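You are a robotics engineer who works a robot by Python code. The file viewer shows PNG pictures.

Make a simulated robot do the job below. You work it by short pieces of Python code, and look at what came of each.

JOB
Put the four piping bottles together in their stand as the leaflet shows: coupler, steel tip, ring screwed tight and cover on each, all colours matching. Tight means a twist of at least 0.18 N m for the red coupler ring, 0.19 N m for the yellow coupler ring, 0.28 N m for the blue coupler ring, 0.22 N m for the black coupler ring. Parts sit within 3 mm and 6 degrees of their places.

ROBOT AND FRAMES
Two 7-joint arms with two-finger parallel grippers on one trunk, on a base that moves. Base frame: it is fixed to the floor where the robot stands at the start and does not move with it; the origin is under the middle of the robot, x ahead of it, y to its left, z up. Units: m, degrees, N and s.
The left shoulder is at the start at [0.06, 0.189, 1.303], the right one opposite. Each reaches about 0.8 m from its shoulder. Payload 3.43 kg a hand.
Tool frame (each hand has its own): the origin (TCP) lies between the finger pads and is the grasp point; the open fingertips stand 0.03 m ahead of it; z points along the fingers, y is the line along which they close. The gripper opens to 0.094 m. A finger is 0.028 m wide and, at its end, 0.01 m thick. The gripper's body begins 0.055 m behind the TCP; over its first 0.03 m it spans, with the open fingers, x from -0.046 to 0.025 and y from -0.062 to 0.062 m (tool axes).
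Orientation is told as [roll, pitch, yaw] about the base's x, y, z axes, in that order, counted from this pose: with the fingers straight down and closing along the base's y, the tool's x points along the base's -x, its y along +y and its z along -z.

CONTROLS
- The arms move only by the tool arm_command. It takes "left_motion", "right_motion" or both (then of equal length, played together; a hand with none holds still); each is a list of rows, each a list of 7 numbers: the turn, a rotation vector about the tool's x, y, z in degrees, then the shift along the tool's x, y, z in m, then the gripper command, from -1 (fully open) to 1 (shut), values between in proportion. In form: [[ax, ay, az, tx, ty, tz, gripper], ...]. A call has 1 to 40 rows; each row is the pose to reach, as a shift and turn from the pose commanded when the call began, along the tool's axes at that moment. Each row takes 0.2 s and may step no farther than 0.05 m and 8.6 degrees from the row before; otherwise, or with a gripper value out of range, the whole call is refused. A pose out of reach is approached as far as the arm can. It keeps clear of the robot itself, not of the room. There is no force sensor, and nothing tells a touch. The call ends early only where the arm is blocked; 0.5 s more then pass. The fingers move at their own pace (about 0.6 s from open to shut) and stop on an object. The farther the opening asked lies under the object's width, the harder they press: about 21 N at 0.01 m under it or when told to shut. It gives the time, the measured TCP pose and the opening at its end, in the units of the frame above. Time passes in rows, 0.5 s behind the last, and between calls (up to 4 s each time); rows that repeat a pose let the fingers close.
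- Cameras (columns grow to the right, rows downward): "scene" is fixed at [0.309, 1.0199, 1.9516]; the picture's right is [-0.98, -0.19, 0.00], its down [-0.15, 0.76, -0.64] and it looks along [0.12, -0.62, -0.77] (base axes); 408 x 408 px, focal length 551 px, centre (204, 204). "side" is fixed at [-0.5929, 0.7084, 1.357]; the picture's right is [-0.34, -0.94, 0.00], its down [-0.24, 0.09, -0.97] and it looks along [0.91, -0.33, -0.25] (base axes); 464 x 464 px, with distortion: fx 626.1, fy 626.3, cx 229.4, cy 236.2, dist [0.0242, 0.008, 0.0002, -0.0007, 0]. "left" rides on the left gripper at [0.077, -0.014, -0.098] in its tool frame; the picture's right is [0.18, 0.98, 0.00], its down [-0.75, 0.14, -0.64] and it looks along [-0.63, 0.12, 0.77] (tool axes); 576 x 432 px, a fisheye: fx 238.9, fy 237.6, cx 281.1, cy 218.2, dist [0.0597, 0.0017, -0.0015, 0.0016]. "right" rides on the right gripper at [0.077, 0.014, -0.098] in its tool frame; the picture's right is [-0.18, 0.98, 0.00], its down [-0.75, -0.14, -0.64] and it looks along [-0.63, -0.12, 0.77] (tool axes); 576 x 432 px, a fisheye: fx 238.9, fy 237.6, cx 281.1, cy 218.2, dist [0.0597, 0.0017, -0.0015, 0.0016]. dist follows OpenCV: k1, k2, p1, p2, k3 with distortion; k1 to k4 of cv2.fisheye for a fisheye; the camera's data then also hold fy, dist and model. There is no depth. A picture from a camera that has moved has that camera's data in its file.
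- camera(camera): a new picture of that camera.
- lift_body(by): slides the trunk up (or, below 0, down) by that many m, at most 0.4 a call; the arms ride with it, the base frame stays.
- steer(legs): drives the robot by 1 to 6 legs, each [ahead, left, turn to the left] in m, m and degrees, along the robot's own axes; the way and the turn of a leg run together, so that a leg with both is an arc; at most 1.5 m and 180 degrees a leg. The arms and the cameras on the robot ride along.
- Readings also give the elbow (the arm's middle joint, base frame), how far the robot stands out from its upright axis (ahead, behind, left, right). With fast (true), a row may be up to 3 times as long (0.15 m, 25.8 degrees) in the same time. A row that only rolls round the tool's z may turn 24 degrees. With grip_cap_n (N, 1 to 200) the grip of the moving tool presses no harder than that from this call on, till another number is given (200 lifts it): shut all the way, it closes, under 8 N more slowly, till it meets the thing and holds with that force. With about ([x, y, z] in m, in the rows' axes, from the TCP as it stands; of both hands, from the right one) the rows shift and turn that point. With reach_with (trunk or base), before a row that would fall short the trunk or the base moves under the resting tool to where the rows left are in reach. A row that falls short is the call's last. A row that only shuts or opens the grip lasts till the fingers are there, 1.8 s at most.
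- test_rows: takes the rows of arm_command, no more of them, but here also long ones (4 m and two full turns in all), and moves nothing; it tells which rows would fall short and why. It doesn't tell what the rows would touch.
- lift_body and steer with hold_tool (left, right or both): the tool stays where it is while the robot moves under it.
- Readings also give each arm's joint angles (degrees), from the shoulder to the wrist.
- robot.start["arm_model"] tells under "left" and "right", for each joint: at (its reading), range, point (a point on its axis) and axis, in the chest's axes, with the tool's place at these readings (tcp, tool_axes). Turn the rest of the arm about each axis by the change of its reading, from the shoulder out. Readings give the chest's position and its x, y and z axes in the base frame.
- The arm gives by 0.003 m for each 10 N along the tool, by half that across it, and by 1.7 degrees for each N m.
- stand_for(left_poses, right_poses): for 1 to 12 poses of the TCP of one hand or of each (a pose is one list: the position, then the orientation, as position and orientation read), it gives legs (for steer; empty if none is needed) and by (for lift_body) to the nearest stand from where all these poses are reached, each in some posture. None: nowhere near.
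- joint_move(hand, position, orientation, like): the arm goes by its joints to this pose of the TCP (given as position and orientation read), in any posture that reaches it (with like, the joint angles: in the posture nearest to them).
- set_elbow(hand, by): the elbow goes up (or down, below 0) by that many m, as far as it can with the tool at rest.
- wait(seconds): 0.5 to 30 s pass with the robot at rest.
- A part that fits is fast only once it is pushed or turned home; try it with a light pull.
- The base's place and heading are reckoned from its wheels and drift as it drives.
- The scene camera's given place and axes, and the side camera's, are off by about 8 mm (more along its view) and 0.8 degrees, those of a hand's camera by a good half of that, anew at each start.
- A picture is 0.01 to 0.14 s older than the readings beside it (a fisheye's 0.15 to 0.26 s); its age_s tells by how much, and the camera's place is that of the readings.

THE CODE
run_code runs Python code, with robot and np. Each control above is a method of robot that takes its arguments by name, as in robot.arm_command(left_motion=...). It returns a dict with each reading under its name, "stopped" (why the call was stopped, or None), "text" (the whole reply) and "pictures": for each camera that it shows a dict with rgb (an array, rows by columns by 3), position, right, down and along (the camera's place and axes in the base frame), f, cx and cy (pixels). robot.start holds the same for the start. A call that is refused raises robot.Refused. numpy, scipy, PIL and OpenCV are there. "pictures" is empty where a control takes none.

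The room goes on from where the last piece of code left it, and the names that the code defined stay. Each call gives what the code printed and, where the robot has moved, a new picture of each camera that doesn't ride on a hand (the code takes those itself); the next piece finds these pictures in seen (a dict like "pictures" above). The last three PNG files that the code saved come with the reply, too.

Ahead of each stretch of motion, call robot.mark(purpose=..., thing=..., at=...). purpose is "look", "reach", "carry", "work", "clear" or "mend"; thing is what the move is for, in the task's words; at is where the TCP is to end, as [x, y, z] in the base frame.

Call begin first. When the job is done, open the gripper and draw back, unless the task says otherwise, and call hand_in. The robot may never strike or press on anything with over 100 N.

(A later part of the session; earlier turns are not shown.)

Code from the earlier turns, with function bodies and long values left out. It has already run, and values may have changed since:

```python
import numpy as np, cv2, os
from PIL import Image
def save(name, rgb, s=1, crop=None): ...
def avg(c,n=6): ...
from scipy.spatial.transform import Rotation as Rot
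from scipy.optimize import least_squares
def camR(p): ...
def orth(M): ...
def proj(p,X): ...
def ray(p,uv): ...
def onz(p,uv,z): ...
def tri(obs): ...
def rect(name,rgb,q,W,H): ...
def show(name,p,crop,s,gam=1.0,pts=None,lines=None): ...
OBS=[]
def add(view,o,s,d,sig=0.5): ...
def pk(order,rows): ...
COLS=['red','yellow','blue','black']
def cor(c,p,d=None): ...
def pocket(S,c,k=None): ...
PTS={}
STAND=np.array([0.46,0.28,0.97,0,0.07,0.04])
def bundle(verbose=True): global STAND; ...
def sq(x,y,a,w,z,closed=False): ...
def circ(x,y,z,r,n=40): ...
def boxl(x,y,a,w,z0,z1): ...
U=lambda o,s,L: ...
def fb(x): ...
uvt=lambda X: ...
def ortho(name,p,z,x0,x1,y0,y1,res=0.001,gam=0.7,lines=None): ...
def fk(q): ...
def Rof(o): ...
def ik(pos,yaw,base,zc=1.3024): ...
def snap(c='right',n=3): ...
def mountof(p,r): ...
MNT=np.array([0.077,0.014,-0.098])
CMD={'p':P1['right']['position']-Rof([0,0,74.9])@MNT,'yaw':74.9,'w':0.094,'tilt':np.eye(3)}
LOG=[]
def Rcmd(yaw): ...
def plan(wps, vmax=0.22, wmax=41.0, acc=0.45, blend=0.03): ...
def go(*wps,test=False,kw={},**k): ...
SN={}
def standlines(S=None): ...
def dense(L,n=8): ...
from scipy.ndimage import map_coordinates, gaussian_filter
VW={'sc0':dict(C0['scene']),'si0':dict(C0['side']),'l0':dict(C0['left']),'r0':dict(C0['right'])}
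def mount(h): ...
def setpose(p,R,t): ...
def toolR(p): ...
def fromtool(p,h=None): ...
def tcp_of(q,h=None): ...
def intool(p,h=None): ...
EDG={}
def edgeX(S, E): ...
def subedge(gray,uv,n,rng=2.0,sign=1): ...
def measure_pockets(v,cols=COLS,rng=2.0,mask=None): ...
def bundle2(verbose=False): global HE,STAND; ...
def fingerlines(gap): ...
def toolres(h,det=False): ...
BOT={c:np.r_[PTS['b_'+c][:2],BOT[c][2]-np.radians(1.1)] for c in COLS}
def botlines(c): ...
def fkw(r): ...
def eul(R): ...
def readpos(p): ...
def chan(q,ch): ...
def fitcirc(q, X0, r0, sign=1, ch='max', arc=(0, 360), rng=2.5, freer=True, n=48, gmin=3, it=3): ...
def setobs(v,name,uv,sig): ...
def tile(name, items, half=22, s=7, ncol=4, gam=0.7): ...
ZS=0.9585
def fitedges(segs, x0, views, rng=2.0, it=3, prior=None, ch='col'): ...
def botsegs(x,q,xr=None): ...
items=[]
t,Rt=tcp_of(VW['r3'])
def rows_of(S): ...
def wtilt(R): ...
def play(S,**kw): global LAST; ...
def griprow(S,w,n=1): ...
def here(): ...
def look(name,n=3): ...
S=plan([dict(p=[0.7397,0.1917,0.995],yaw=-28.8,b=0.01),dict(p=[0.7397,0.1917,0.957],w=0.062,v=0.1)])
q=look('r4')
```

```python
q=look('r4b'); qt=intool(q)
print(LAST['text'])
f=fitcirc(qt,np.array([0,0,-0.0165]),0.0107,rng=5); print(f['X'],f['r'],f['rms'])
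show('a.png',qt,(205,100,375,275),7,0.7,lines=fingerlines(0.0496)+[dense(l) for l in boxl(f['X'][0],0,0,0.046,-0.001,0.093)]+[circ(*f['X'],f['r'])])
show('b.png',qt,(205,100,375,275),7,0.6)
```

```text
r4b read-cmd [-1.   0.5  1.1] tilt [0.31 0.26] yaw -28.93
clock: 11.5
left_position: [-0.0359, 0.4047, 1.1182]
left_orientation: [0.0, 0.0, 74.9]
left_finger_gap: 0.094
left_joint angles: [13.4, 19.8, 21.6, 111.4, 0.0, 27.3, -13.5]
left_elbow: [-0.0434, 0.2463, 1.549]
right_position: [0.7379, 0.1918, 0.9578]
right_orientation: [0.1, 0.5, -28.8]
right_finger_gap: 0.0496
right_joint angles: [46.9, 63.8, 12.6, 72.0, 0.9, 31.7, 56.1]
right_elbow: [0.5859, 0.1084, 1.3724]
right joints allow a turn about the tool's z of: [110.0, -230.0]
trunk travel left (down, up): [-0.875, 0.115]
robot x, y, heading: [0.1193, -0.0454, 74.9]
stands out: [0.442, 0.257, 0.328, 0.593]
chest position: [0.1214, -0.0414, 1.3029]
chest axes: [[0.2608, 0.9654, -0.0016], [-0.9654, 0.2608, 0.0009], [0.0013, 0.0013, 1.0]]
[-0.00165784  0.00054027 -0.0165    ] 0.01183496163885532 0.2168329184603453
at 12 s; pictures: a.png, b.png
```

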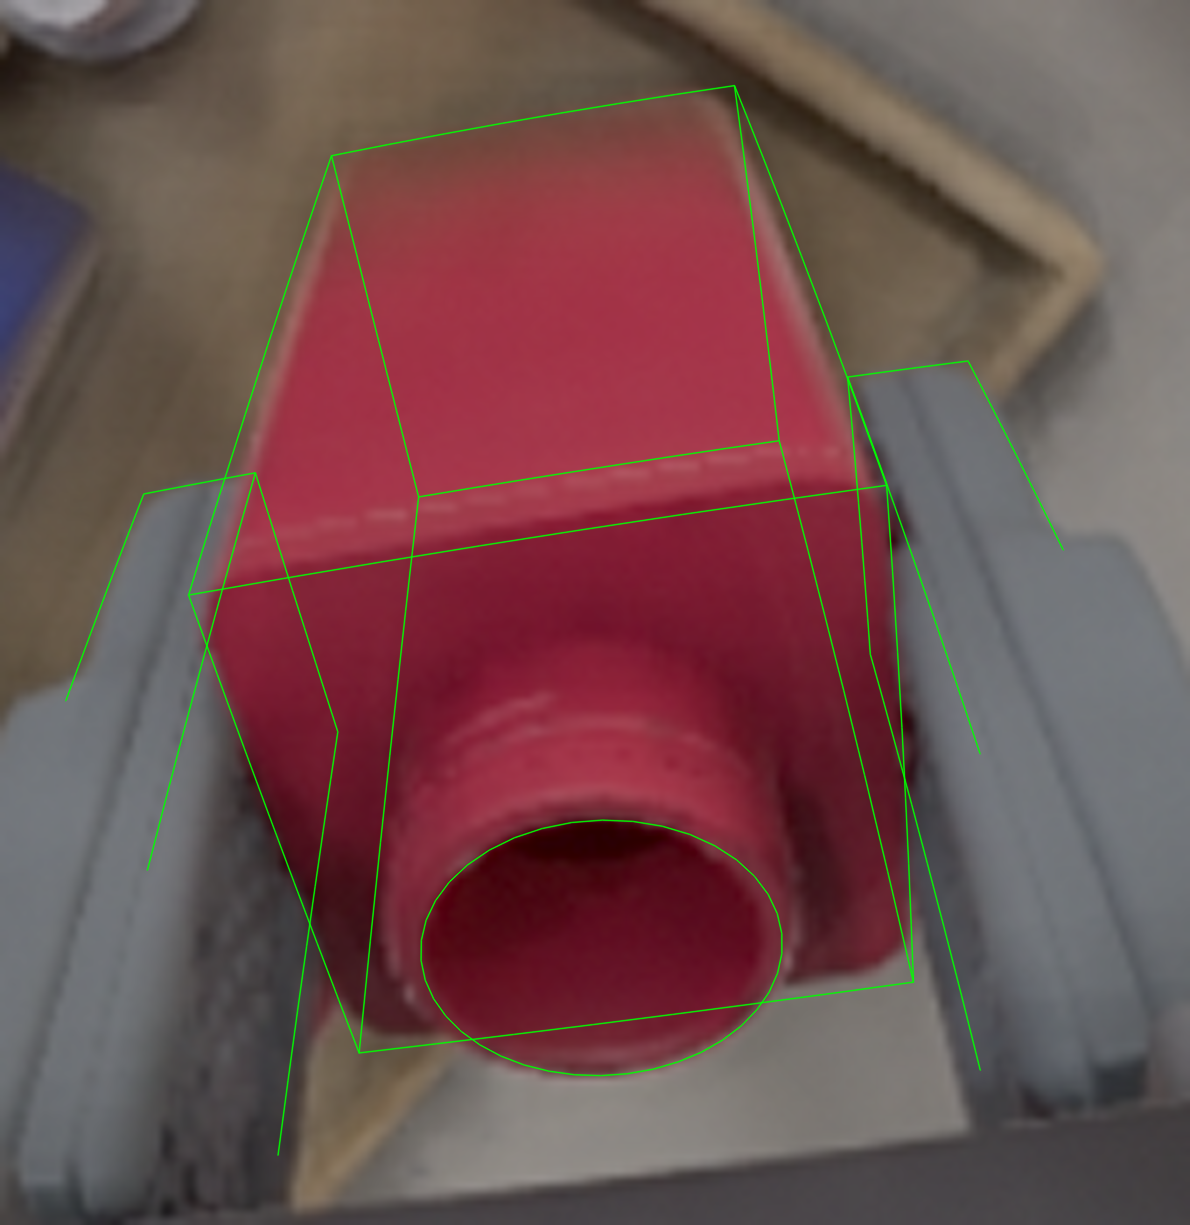

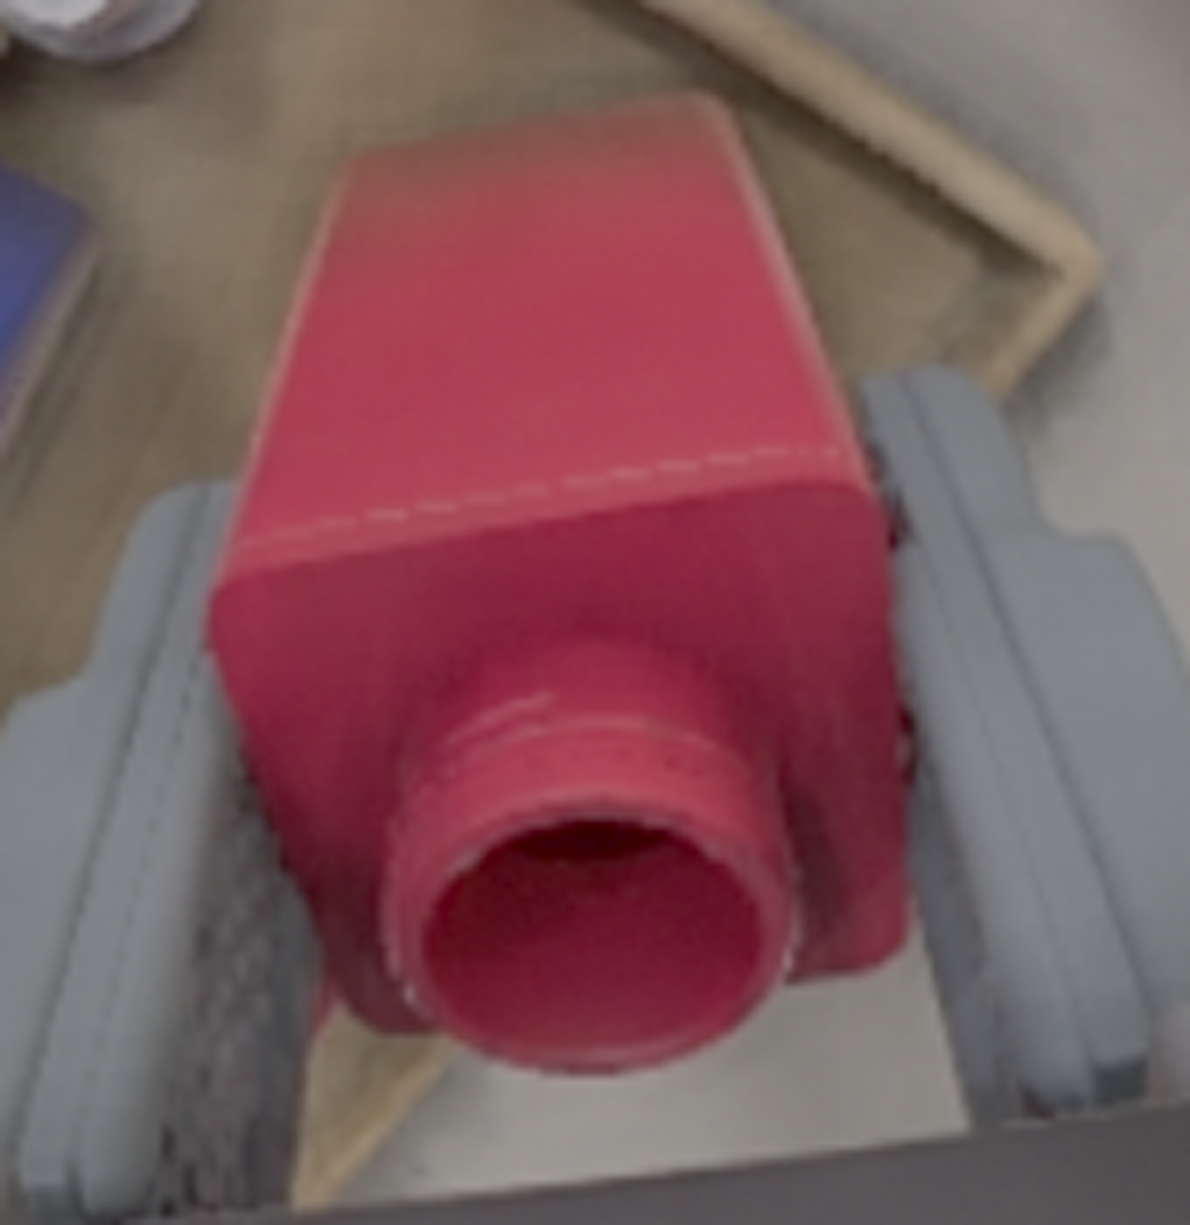

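```python
def TF(u,v,z):
    a=STAND[3]; return np.array([u*np.cos(a)-v*np.sin(a),u*np.sin(a)+v*np.cos(a),z])
def UVof(X):
    a=STAND[3]; return np.array([X[0]*np.cos(a)+X[1]*np.sin(a),-X[0]*np.sin(a)+X[1]*np.cos(a)])
SY=np.degrees(STAND[3]); pk_=pocket(STAND,'red'); ex=TF(1,0,0)
print(UVof(CMD['p']),UVof(pk_))
tgt=np.r_[pk_[:2],1.005]-0.001*ex
robot.mark(purpose='carry',thing='red bottle',at=[float(v) for v in np.r_[pk_[:2],0.961]])
go(dict(d=[0,0,0.075],b=0.04),dict(p=TF(0.735,-0.062,1.075),yaw=-22),dict(p=TF(0.575,-0.02,1.07),yaw=5,b=0.06),dict(p=tgt+[0,0,0.035],yaw=SY,b=0.03),dict(p=tgt,v=0.1))
q=look('r5'); VW['r5']=q; save('a.png',q['rgb'],2)
show('b.png',q,(60,20,400,280),4,0.7,lines=[dense(l) for l in standlines()])
```

```text
[ 0.76068648 -0.07253319] [0.54741423 0.29892295]
t 16.3 cmd [0.4114 0.4676 1.005 ] 20.0 err [-0.6  0.9  1. ] tilt [0.31 0.32] yaw 19.8 gap 0.0496 q [-4.3, 62.4, 10.1, 65.8, 0.5, 41.4, 59.1] stop None
r5 read-cmd [-0.   2.2  1.4] tilt [0.27 0.28] yaw 19.73
at 16 s; pictures: scene, side, a.png, b.png
```

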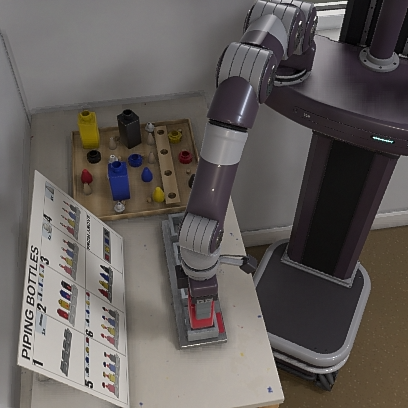

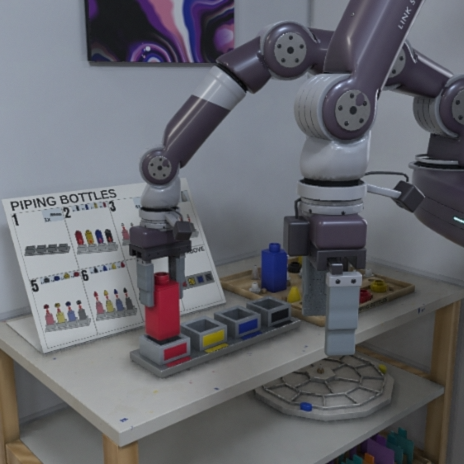

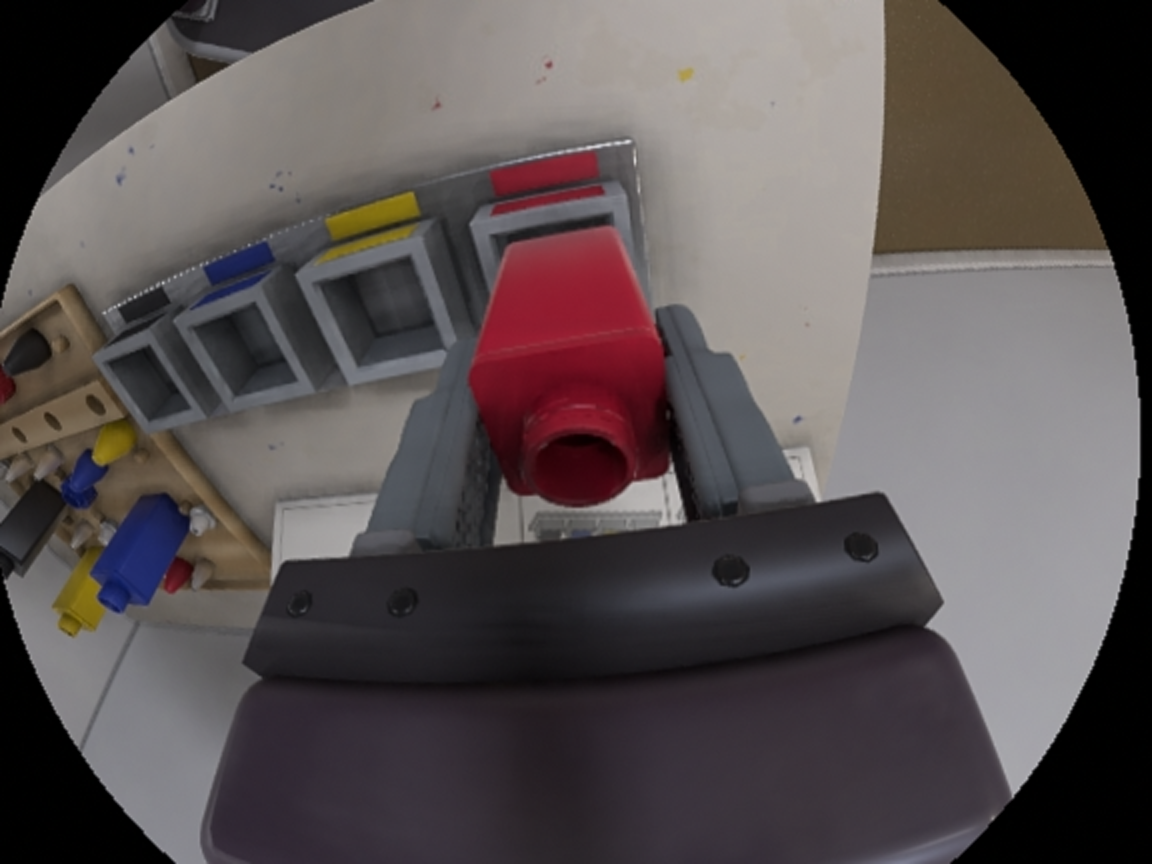

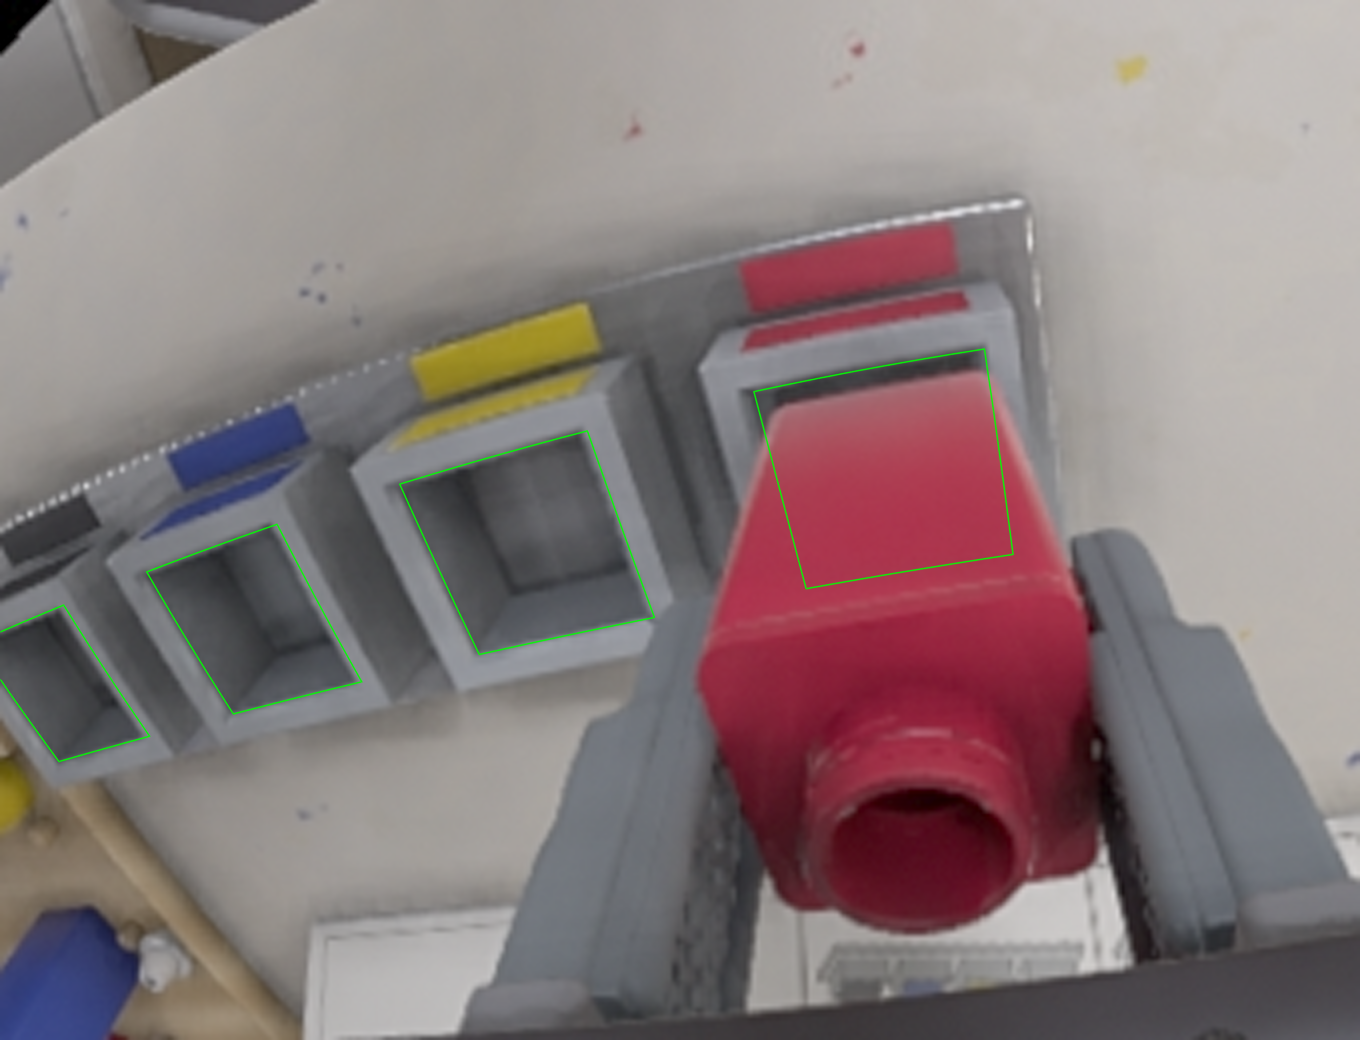

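```python
def hull_mask(poly):
    P_=np.float32(poly); return lambda uv:np.array([cv2.pointPolygonTest(P_,(float(a),float(b)),True)<-2.5 for a,b in uv])
HELD=[(251,122),(307,112),(330,153),(345,152),(410,250),(170,280),(226,170),(236,168)]
measure_pockets('r5',mask=hull_mask(HELD))
add('r5',(60,20),4,{'spP':(633,131),'spD':(857,49),'spY':(1131,69)},0.35)
for o in [o for o in [('H4',0.0104),('H3',0.0104),('H2',0.0104)]]:
    f=fitcirc(VW['r5'],PTS[o[0]],o[1]); print(o,f['r'],f['rms']); setobs('r5',o[0],f['uv'],0.25)
bundle2(); measure_pockets('r5',mask=hull_mask(HELD)); 
def heldsegs(x,q,xr=None):
    # tool frame: x = (x,y at the shoulder, x,y at the bottom, yaw)
    zs,zb=HZ; w=0.046; out=[]; a=x[4]; ex=np.array([np.cos(a),np.sin(a),0]); ey=np.array([-np.sin(a),np.cos(a),0]); rc=0.0032
    c=lambda z:np.r_[x[:2]+(x[2:4]-x[:2])*(z-zs)/(zb-zs),z]
    for s in np.linspace(-0.016,0.016,11): p=c(zb-0.0008)+ex*(w/2-0.0001)+ey*s; out.append([p,p+ey*0.001])
    for sg in (1,-1):
        d=c(0)[:2]+(ex*(w/2-rc)+sg*ey*(w/2-rc))[:2]-q['position'][:2]; n=np.array([-d[1],d[0],0]); n/=np.linalg.norm(n); n*=np.sign(n[1]*sg)
        for z in np.linspace(zs+0.005,zb-0.005,14): p=c(z)+ex*(w/2-rc)+sg*ey*(w/2-rc)+n*rc; out.append([p,p+[0,0,0.001]])
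    for s in [-0.017,-0.0155,0.0155,0.017]: p=c(zs+0.0007)-ex*(w/2-0.0007)+ey*s; out.append([p,p+ey*0.001])
    return np.array(out)
HZ=(-0.0005,0.0925)
def heldbottle(q):
    qt=intool(q)
    x,rms,m=fitedges(heldsegs,[-0.001,0,-0.001,0,0],[qt],rng=2.5,prior=lambda y:np.array([y[4]/0.02,(y[0]-y[2])/0.002*0.3]))
    print('held bottle top',(x[:2]*1e3).round(2),'bottom',(x[2:4]*1e3).round(2),'yaw',np.degrees(x[4]).round(2),'rms',round(rms,2)); return x,m[0]
x,m=heldbottle(VW['r5']); t,Rt=tcp_of(VW['r5']); B=t+Rt@np.r_[x[2:4],HZ[1]]; Tp=t+Rt@np.r_[x[:2],HZ[0]]
print('tcp',t.round(4),eul(Rt),'bottom-pocket uv',((UVof(B)-UVof(pocket(STAND,'red')))*1e3).round(2),'top',((UVof(Tp)-UVof(pocket(STAND,'red')))*1e3).round(2),'z',B[2]-STAND[2],'stand yaw',np.degrees(STAND[3]))
pkt=(sq(*pocket(STAND,'red')[:2],STAND[3],STAND[5],STAND[2],True)-t)@Rt
tile('a.png',[(intool(VW['r5']),np.array([0.02,0,0.04]),[dense(pkt),(dense(sq(x[2],x[3],x[4],0.046,HZ[1],True)),(255,255,0))],'held',m)],half=70,s=8,ncol=1)
show('b.png',seen['side'],(120,260,220,385),8,0.8)
```

```text
r5 edges 91 rms 0.79
('H4', 0.0104) 0.010147701584406811 0.012535808359927306
('H3', 0.0104) 0.010090574972253075 0.11748144428461092
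('H2', 0.0104) 0.009717821854517862 0.021136696723751243
HE [-0.61  0.13 -0.15] [-3.5 -0.9  4.7] sd [0.1  0.1  0.07] [0.3 0.5 1.1] mount [ 75.3  10.1 -93.8]
stand [0.4557 0.3478 0.9057 0.3504 0.0849 0.0478] yaw 20.08 sd [0.0007 0.0006 0.0014 0.0019 0.0002 0.0002]
  r1 tcp-cmd [-0.  -1.5  0.3] [-0.04  0.03  0.02]
  r2 tcp-cmd [ 0.1  0.4 -1.2] [ 0.01 -0.08  0.08]
  r3 tcp-cmd [-0.2  0.4  0.9] [ 0.02 -0.02 -0.06]
  r5 tcp-cmd [ 0.1  0.4 -0. ] [ 0.01  0.02 -0.08]
rms 0.25 []
r5 edges 91 rms 0.37
held bottle top [-2.26  0.39] bottom [-1.02 -0.76] yaw -0.72 rms 0.13
tcp [0.4116 0.4702 1.0064] [ 0.37  0.18 19.65] bottom-pocket uv [1.31 2.64] top [2.84 3.18] z 0.008138964714410113 stand yaw 20.07888573748755
at 16 s; pictures: a.png, b.png
```

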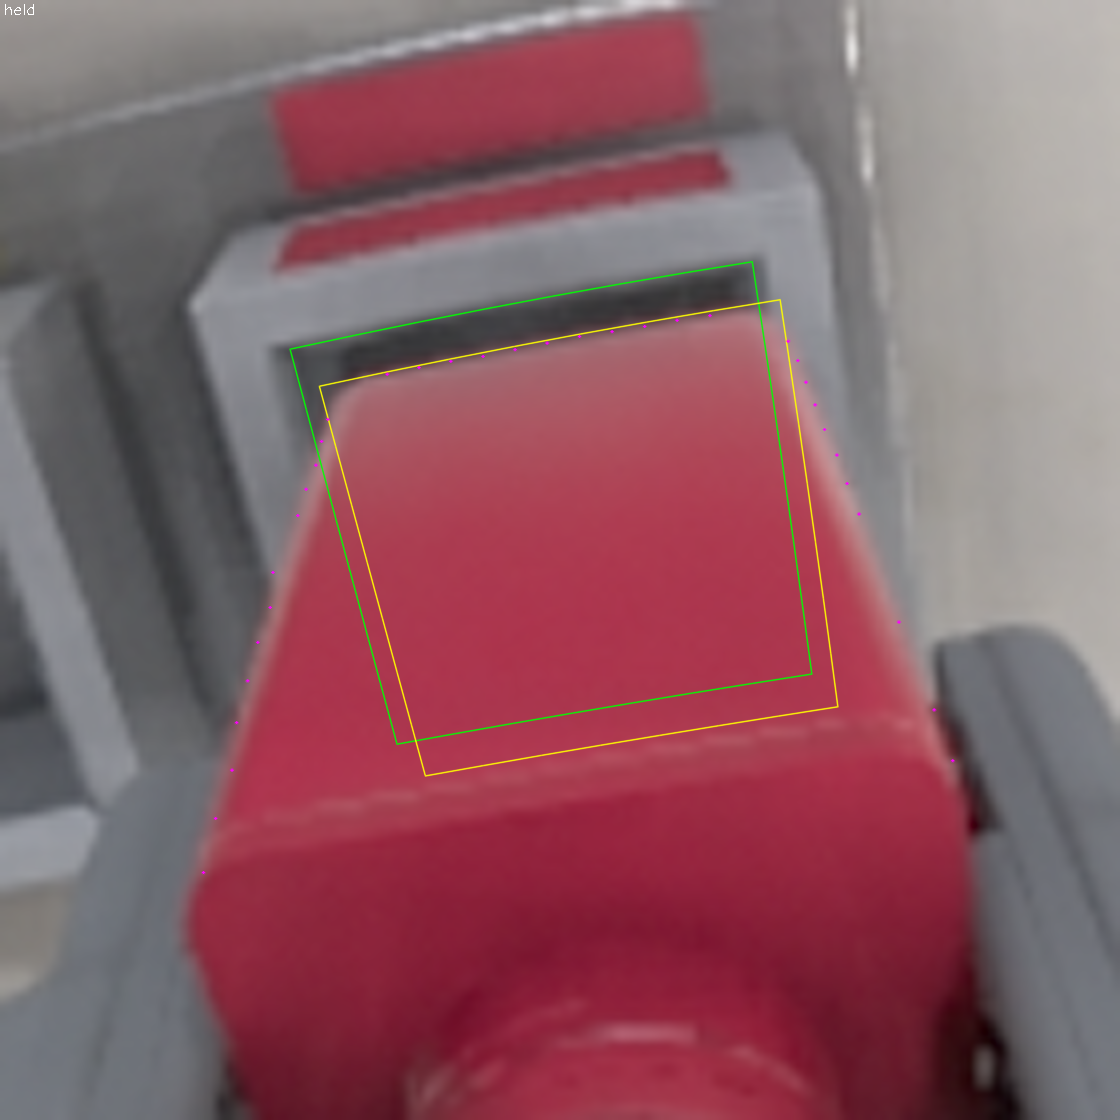

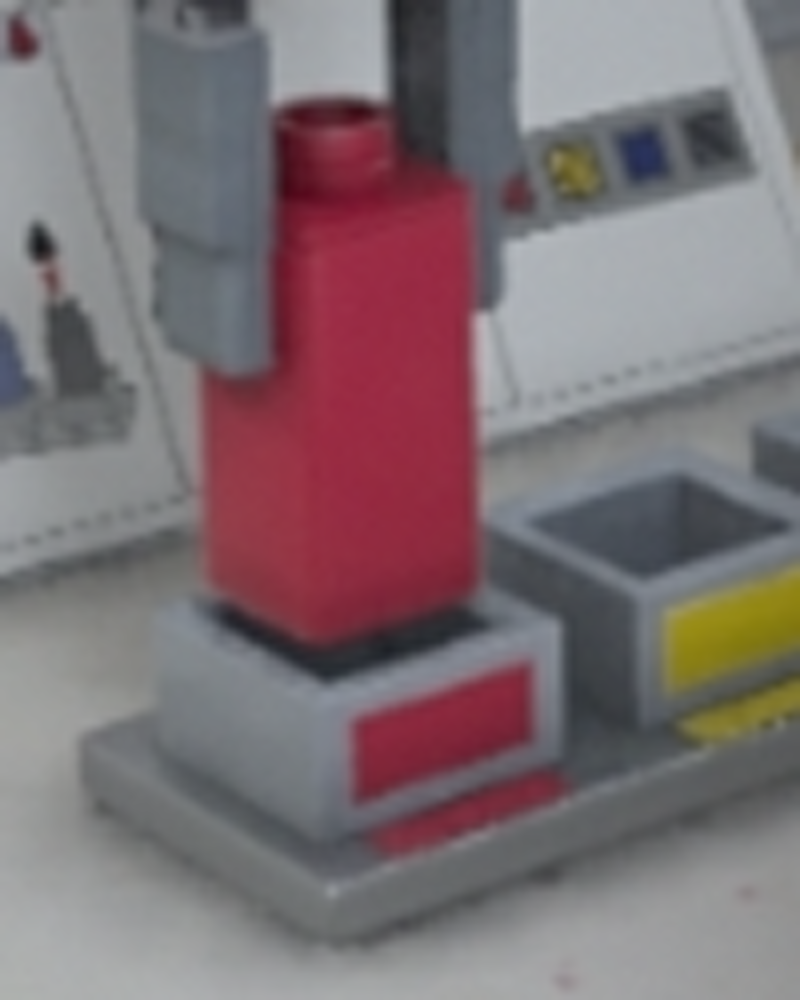

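```python
def zat(q,uv,xy):
    d=ray(q,uv)[0]; c=q['position']; t=np.dot(xy[:2]-c[:2],d[:2])/np.dot(d[:2],d[:2]); X=c+t*d; return X[2].round(4),((X[:2]-xy[:2])*1e3).round(1)
for c,uv in [('yellow',(511,595)),('blue',(277,652))]: print(zat(VW['r5'],np.array([60,20])+np.array(uv)/4,pocket(STAND,c,'BR')))
print(onz(VW['r5'],np.array([60,20])+np.array([1026,203])/4,0.8695), zat(VW['si0'],np.array([120,285])+np.array([281,561])/7,pocket(STAND,'red')+TF(-0.032,0.032,0)))
ZF=0.8695
show('a.png',VW['r5'],(85,100,245,210),8,0.7,lines=[dense(sq(*pocket(STAND,c)[:2],STAND[3],0.0475,z,True)) for c in ['yellow','blue'] for z in (ZF,STAND[2])])
```

```text
(np.float64(0.875), array([-0.3, -0.4]))
(np.float64(0.874), array([-1., -1.]))
[[0.35372732 0.49007454 0.8695    ]] (np.float64(0.8758), array([0.1, 0.5]))
at 16 s; pictures: a.png
```

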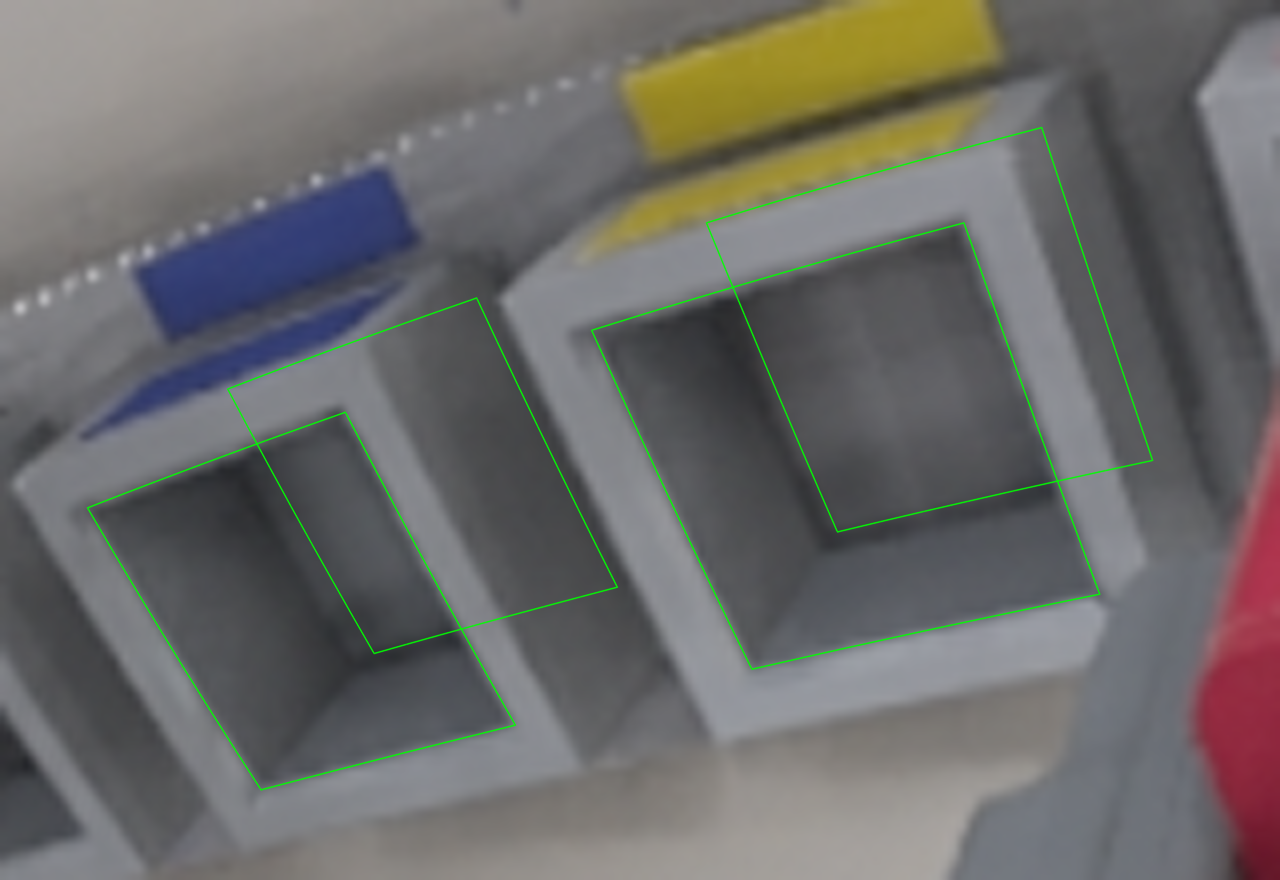

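```python
ZF=0.8755
t,Rt=tcp_of(VW['r5']); CMD['p']=t.copy()
d=TF(-0.0014,-0.0027,0)
go(dict(d=d+[0,0,-0.004],v=0.04,b=0.002),dict(d=[0,0,-0.010],v=0.03,b=0.002),dict(d=TF(-0.0003,0,-0.0255),v=0.06))
q=look('r6'); VW['r6']=q; measure_pockets('r6',cols=COLS[1:],mask=hull_mask(HELD))
x,m=heldbottle(q)
show('a.png',q,(40,20,420,280),3,0.7,lines=[dense(l) for l in standlines()])
show('b.png',seen['side'],(120,260,220,385),6,0.8)
```

```text
t 17.6 cmd [0.4109 0.4671 0.9669] 20.0 err [ 0.9 -0.8  1.2] tilt [0.31 0.32] yaw 19.8 gap 0.0496 q [-4.3, 67.1, 11.0, 63.1, 0.7, 38.4, 59.0] stop None
r6 read-cmd [ 0.9 -0.1  0.6] tilt [0.28 0.4 ] yaw 19.7
r6 edges 18 rms 1.39
held bottle top [-2.56  0.28] bottom [-0.15 -1.07] yaw -0.33 rms 0.14
at 18 s; pictures: scene, side, a.png, b.png
```

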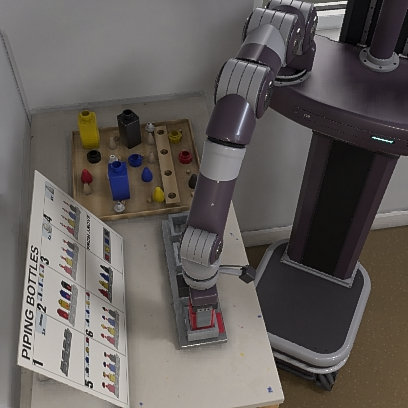

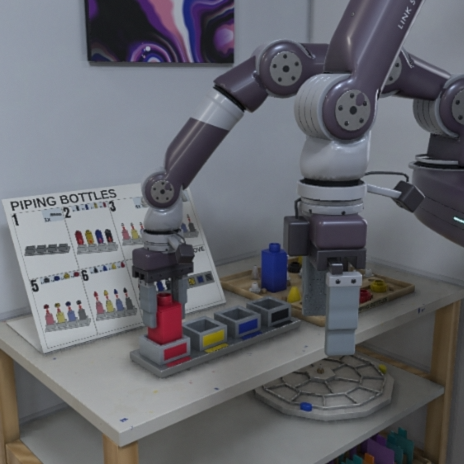

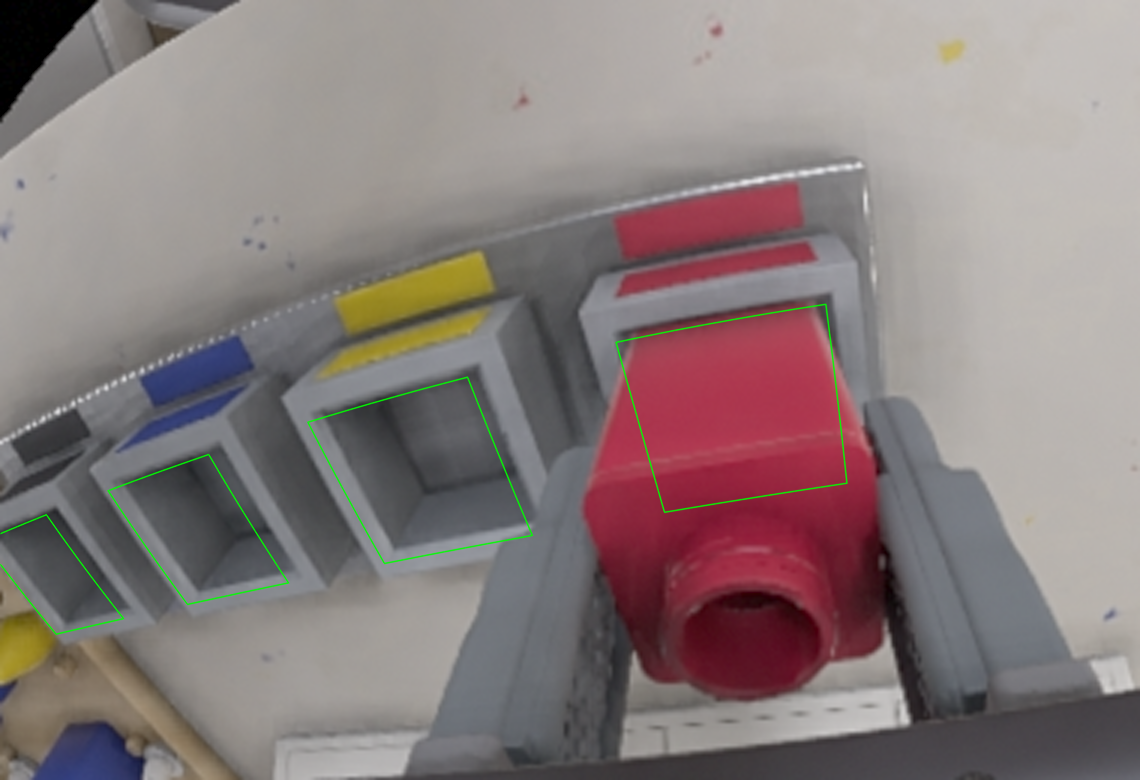

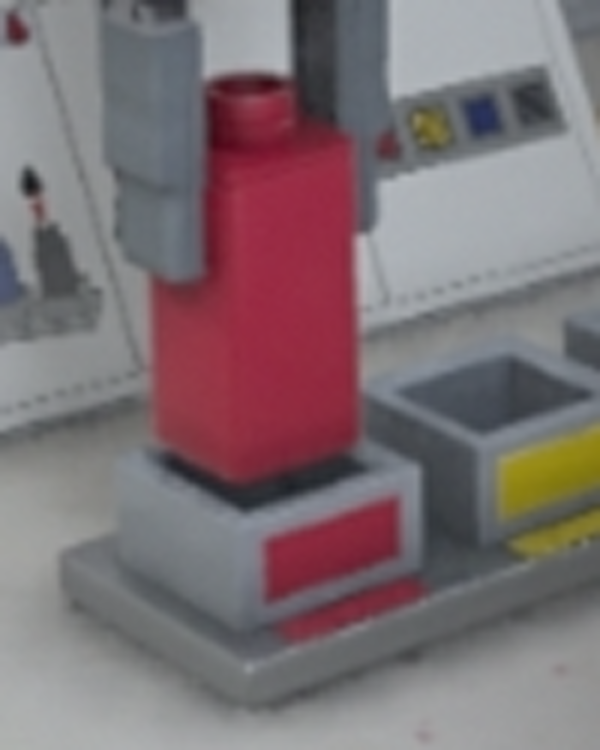

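```python
q=look('r6b'); print(q['age_s'], np.abs(SN['r6b']['rgb'].astype(float)/SN['r6b']['rgb'].mean()-SN['r6']['rgb']/SN['r6']['rgb'].mean()).mean(), SN['r6b']['position']-SN['r6']['position'])
del VW['r6']; del EDG['r6']
show('a.png',q,(40,20,420,280),3,0.7,lines=[dense(l) for l in standlines()])
show('b.png',seen['side'],(120,260,220,385),6,0.8)
```

```text
r6b read-cmd [ 0.9 -0.1  0.6] tilt [0.28 0.4 ] yaw 19.7
0.246 0.007824013628394178 [0. 0. 0.]
at 18 s; pictures: a.png, b.png
```

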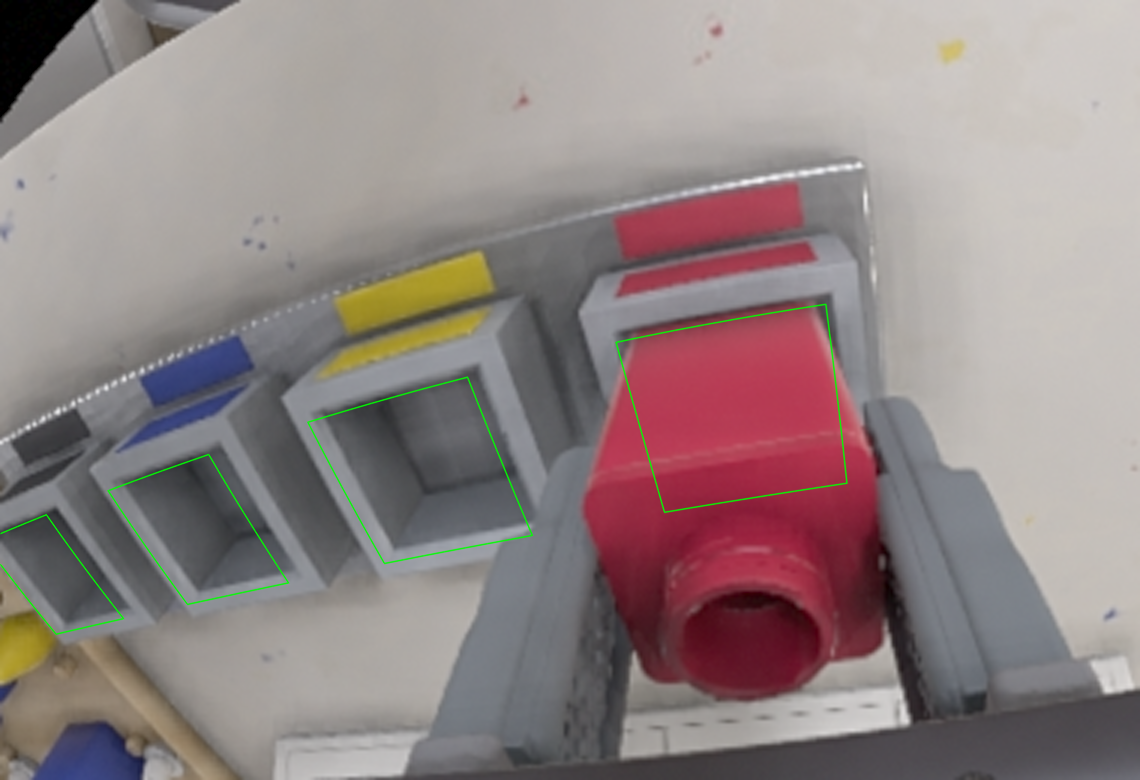

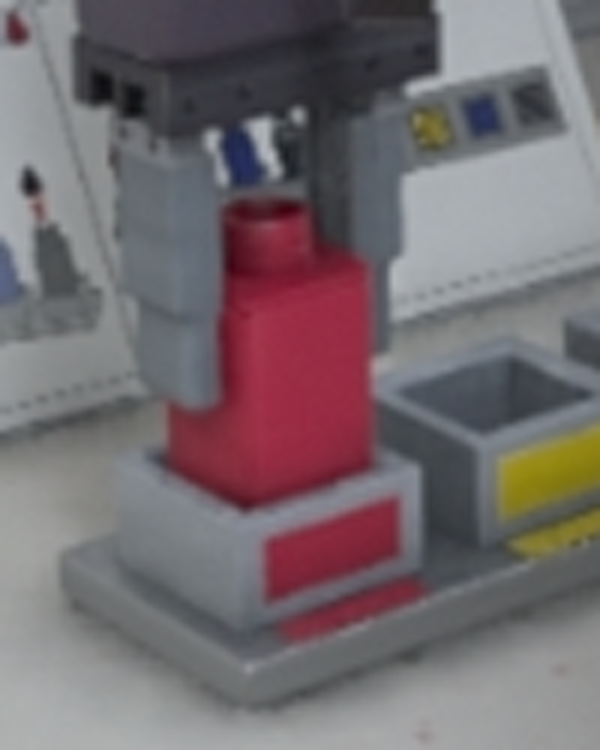

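```python
def pnp_pockets(q,cols,mask=None,rngs=(5,3,1.5),extra=None,rs=0.1):
    VW['_']=q; q0=q
    for rg in rngs:
        measure_pockets('_',cols=cols,rng=rg,mask=mask); E,m,n=EDG['_']; qq=VW['_']
        def f(d):
            c=cor(None,qq,d); t,Rt=tcp_of(c)
            return np.r_[((proj(c,edgeX(STAND,E))-m)*n).sum(1)/0.5,Rot.from_matrix(Rt@q0['Rt'].T).as_rotvec()/np.radians(rs)]
        r=least_squares(f,np.zeros(6),loss='cauchy',x_scale='jac'); VW['_']=cor(None,qq,r.x)
    q=VW.pop('_'); EDG.pop('_'); t,Rt=tcp_of(q); print('pnp tcp',t.round(4),'-read',((t-q['cmd'][0])*1e3).round(1),'-cmd',((t-q['cmd0'][0])*1e3).round(1),eul(Rt)); return q
q6=pnp_pockets(q,COLS[1:],hull_mask(HELD))
print(plan([dict(d=[0,0,-0.04],v=0.06)])[:,2]-CMD['p'][2])
```

```text
_ edges 59 rms 3.29
_ edges 82 rms 0.36
_ edges 82 rms 0.36
pnp tcp [0.4108 0.4663 0.9755] -read [-0.9 -0.7  8.1] -cmd [-0.  -0.8  8.7] [ 0.77  0.12 19.75]
[-0.00965546 -0.02109412 -0.03253278 -0.04      ]
at 18 s; pictures: none, as the robot has not moved
```

```python
def settle():
    global LAST
    LAST=r=robot.wait(seconds=0.5); print('settled err',((np.array(r['right_position'])-CMD['p'])*1e3).round(1),'tilt',wtilt(Rof(r['right_orientation']))[:2].round(2),r['right_orientation'][2],r['right_joint angles'],r['right_finger_gap'])
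settle(); q=look('r6c'); q6=pnp_pockets(q,COLS[1:],hull_mask(HELD)); x,m=heldbottle(q6)
show('a.png',q6,(40,20,420,280),3,0.7,lines=[dense(l) for l in standlines()])
```

```text
settled err [ 0.9 -0.9  1.2] tilt [0.31 0.32] 19.8 [-4.3, 67.2, 10.9, 63.1, 0.6, 38.5, 59.0] 0.0496
r6c read-cmd [ 0.8 -0.2  0.6] tilt [0.3  0.37] yaw 19.72
_ edges 82 rms 0.91
_ edges 82 rms 0.43
_ edges 82 rms 0.43
pnp tcp [0.4114 0.4664 0.969 ] -read [-0.3 -0.6  1.5] -cmd [ 0.5 -0.7  2.1] [ 0.49  0.19 19.7 ]
held bottle top [-2.61  0.4 ] bottom [ 0.78 -1.47] yaw -0.46 rms 0.17
at 18 s; pictures: scene, side, a.png
```

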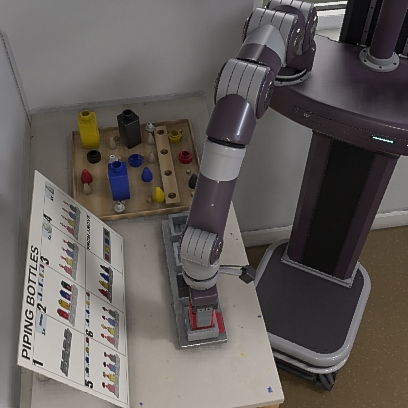

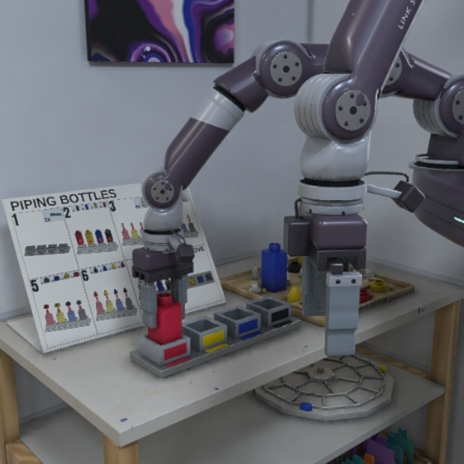

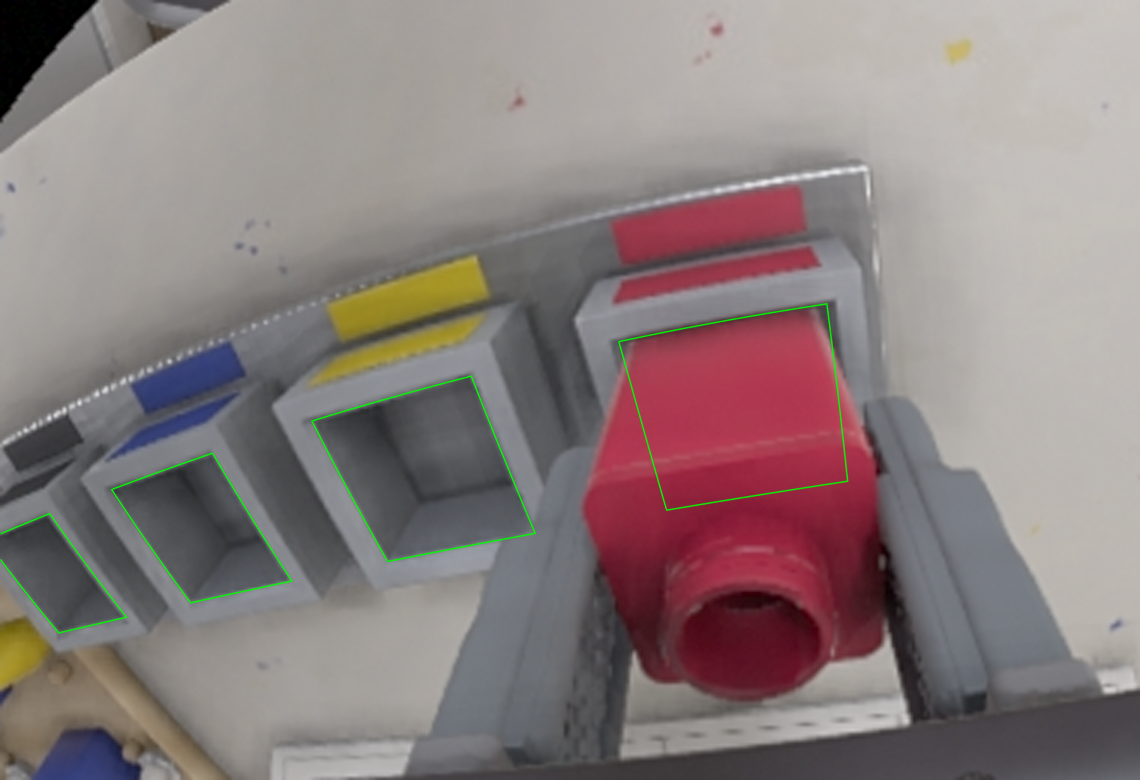

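```python
FEAT={'H':(0.0103,1,'max'),'b':(0.0107,1,'max'),'r':(0.0098,1,'max'),'c':(0.0028,1,'gray'),'v':(0.0045,-1,'max')}
def automeas(v,names,tol=3.0,out='a.png',accept=True,half=24,s=5):
    items=[]
    for n in names:
        r0,sg,ch=FEAT[n[0]]; uv0=proj(VW[v],PTS[n])[0]
        if not(10<uv0[0]<566 and 10<uv0[1]<290): continue
        f=fitcirc(VW[v],PTS[n],r0,sign=sg,ch=ch,rng=tol,freer=False); f=f and fitcirc(VW[v],f['X'],r0,sign=sg,ch=ch,rng=1.5)
        if f is None: print(n,'none'); continue
        ok=f['rms']<0.2 and f['n']>36 and abs(f['r']-r0)<0.0006
        print(v,n,round(f['r']*1e3,2),round(f['rms'],2),f['n'],(f['uv']-uv0).round(1),'OK' if ok else '-')
        if ok and accept: setobs(v,n,f['uv'],0.2)
        items.append((VW[v],f['X'],[circ(*f['X'],f['r'])],n+(' ok' if ok else ''),f['m']))
    if out: tile(out,items,half=half,s=s,ncol=5)
VW['r4']=fromtool(SN['r4b']); VW['r6']=q6; measure_pockets('r6',cols=COLS[1:],mask=hull_mask(HELD))
add('r6',(40,20),3,{'spP':(517,101),'spD':(716,29),'spY':(958,50)},0.35)
for v in ['r2','r3','r5']: VW[v]['psig']=0.004
automeas('r4',['H1','H2','H3','H4','b_blue','r_red','r_yellow','c4','c2','c1','v_yellow'],tol=4)
bundle2(True)
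```

```text
r6 edges 82 rms 0.43
r4 H1 10.33 0.01 48 [-0.5 -0.3] OK
r4 H2 10.35 0.03 48 [-0.7 -0.3] OK
r4 H3 10.41 0.11 48 [-0.8 -0.6] OK
r4 H4 10.54 0.12 48 [-0.9 -0.7] OK
r4 b_blue 10.73 0.12 48 [-0.6 -0.5] OK
r4 r_red 9.88 0.04 48 [-0.7 -0.2] OK
r4 r_yellow 9.68 0.11 48 [-0.7 -0.3] OK
r4 c4 3.32 0.12 48 [-0.8  0.4] OK
r4 c2 3.16 0.05 31 [-0.3 -0.5] -
r4 c1 2.9 0.13 48 [-1.1 -0.3] OK
r4 v_yellow 5.63 0.11 48 [-1.1 -1.1] -
HE [-0.64  0.14 -0.14] [-3.6 -0.9  4.7] sd [0.1  0.1  0.07] [0.3 0.5 1.1] mount [ 75.4  10.1 -93.8]
stand [0.4553 0.3485 0.9057 0.3505 0.0848 0.0476] yaw 20.08 sd [0.0007 0.0007 0.0014 0.0018 0.0002 0.0001]
  r1 tcp-cmd [-0.2 -0.9 -0. ] [-0.04  0.04  0.04]
  r2 tcp-cmd [-0.2  1.3 -1.6] [-0.01 -0.07  0.09]
  r3 tcp-cmd [-0.6  1.3  0.8] [ 0.03  0.01 -0.1 ]
  r5 tcp-cmd [-0.1  1.  -0.3] [ 0.    0.03 -0.07]
  r4 tcp-cmd [ 0.1  0.9 -0.2] [ 0.01 -0.05  0.04]
  r6 tcp-cmd [ 0.2 -0.2  0.3] [ 0.01 -0.03 -0.06]
H1 [ 0.633  -0.1035  0.8752]
H2 [ 0.6058 -0.0287  0.8749]
H3 [0.5787 0.0462 0.8747]
H4 [0.5515 0.121  0.8743]
b_black [ 0.7087 -0.059   0.9748]
b_blue [0.6829 0.1318 0.975 ]
b_red [0.7381 0.193  0.9755]
b_yellow [ 0.8165 -0.034   0.974 ]
c1 [ 0.6687 -0.116   0.8898]
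c2 [0.7337 0.0274 0.8897]
c3 [0.72   0.0836 0.8886]
c4 [0.6724 0.1841 0.8889]
r_black [0.7881 0.0241 0.8859]
r_blue [0.6755 0.0163 0.8872]
r_red [ 0.5448 -0.0204  0.8867]
r_yellow [ 0.5896 -0.0928  0.887 ]
spA [0.3854 0.2026 0.857 ]
spB [0.3689 0.2157 0.8572]
spC [0.2913 0.415  0.8573]
spD [0.3254 0.4478 0.8577]
spE [0.4256 0.1534 0.8585]
spP [0.3497 0.3992 0.8581]
spY [0.3171 0.5096 0.8571]
spotR [ 0.712  -0.2313  0.86  ]
t1 [ 0.6531 -0.067   0.8994]
t2 [0.6337 0.0035 0.8995]
t3 [ 0.7524 -0.0296  0.8994]
v_black [0.504  0.0657 0.9008]
v_blue [0.6314 0.0659 0.9006]
v_red [0.7854 0.1013 0.8998]
v_yellow [0.5854 0.1277 0.9015]
rms 0.24 []
at 18 s; pictures: a.png
```

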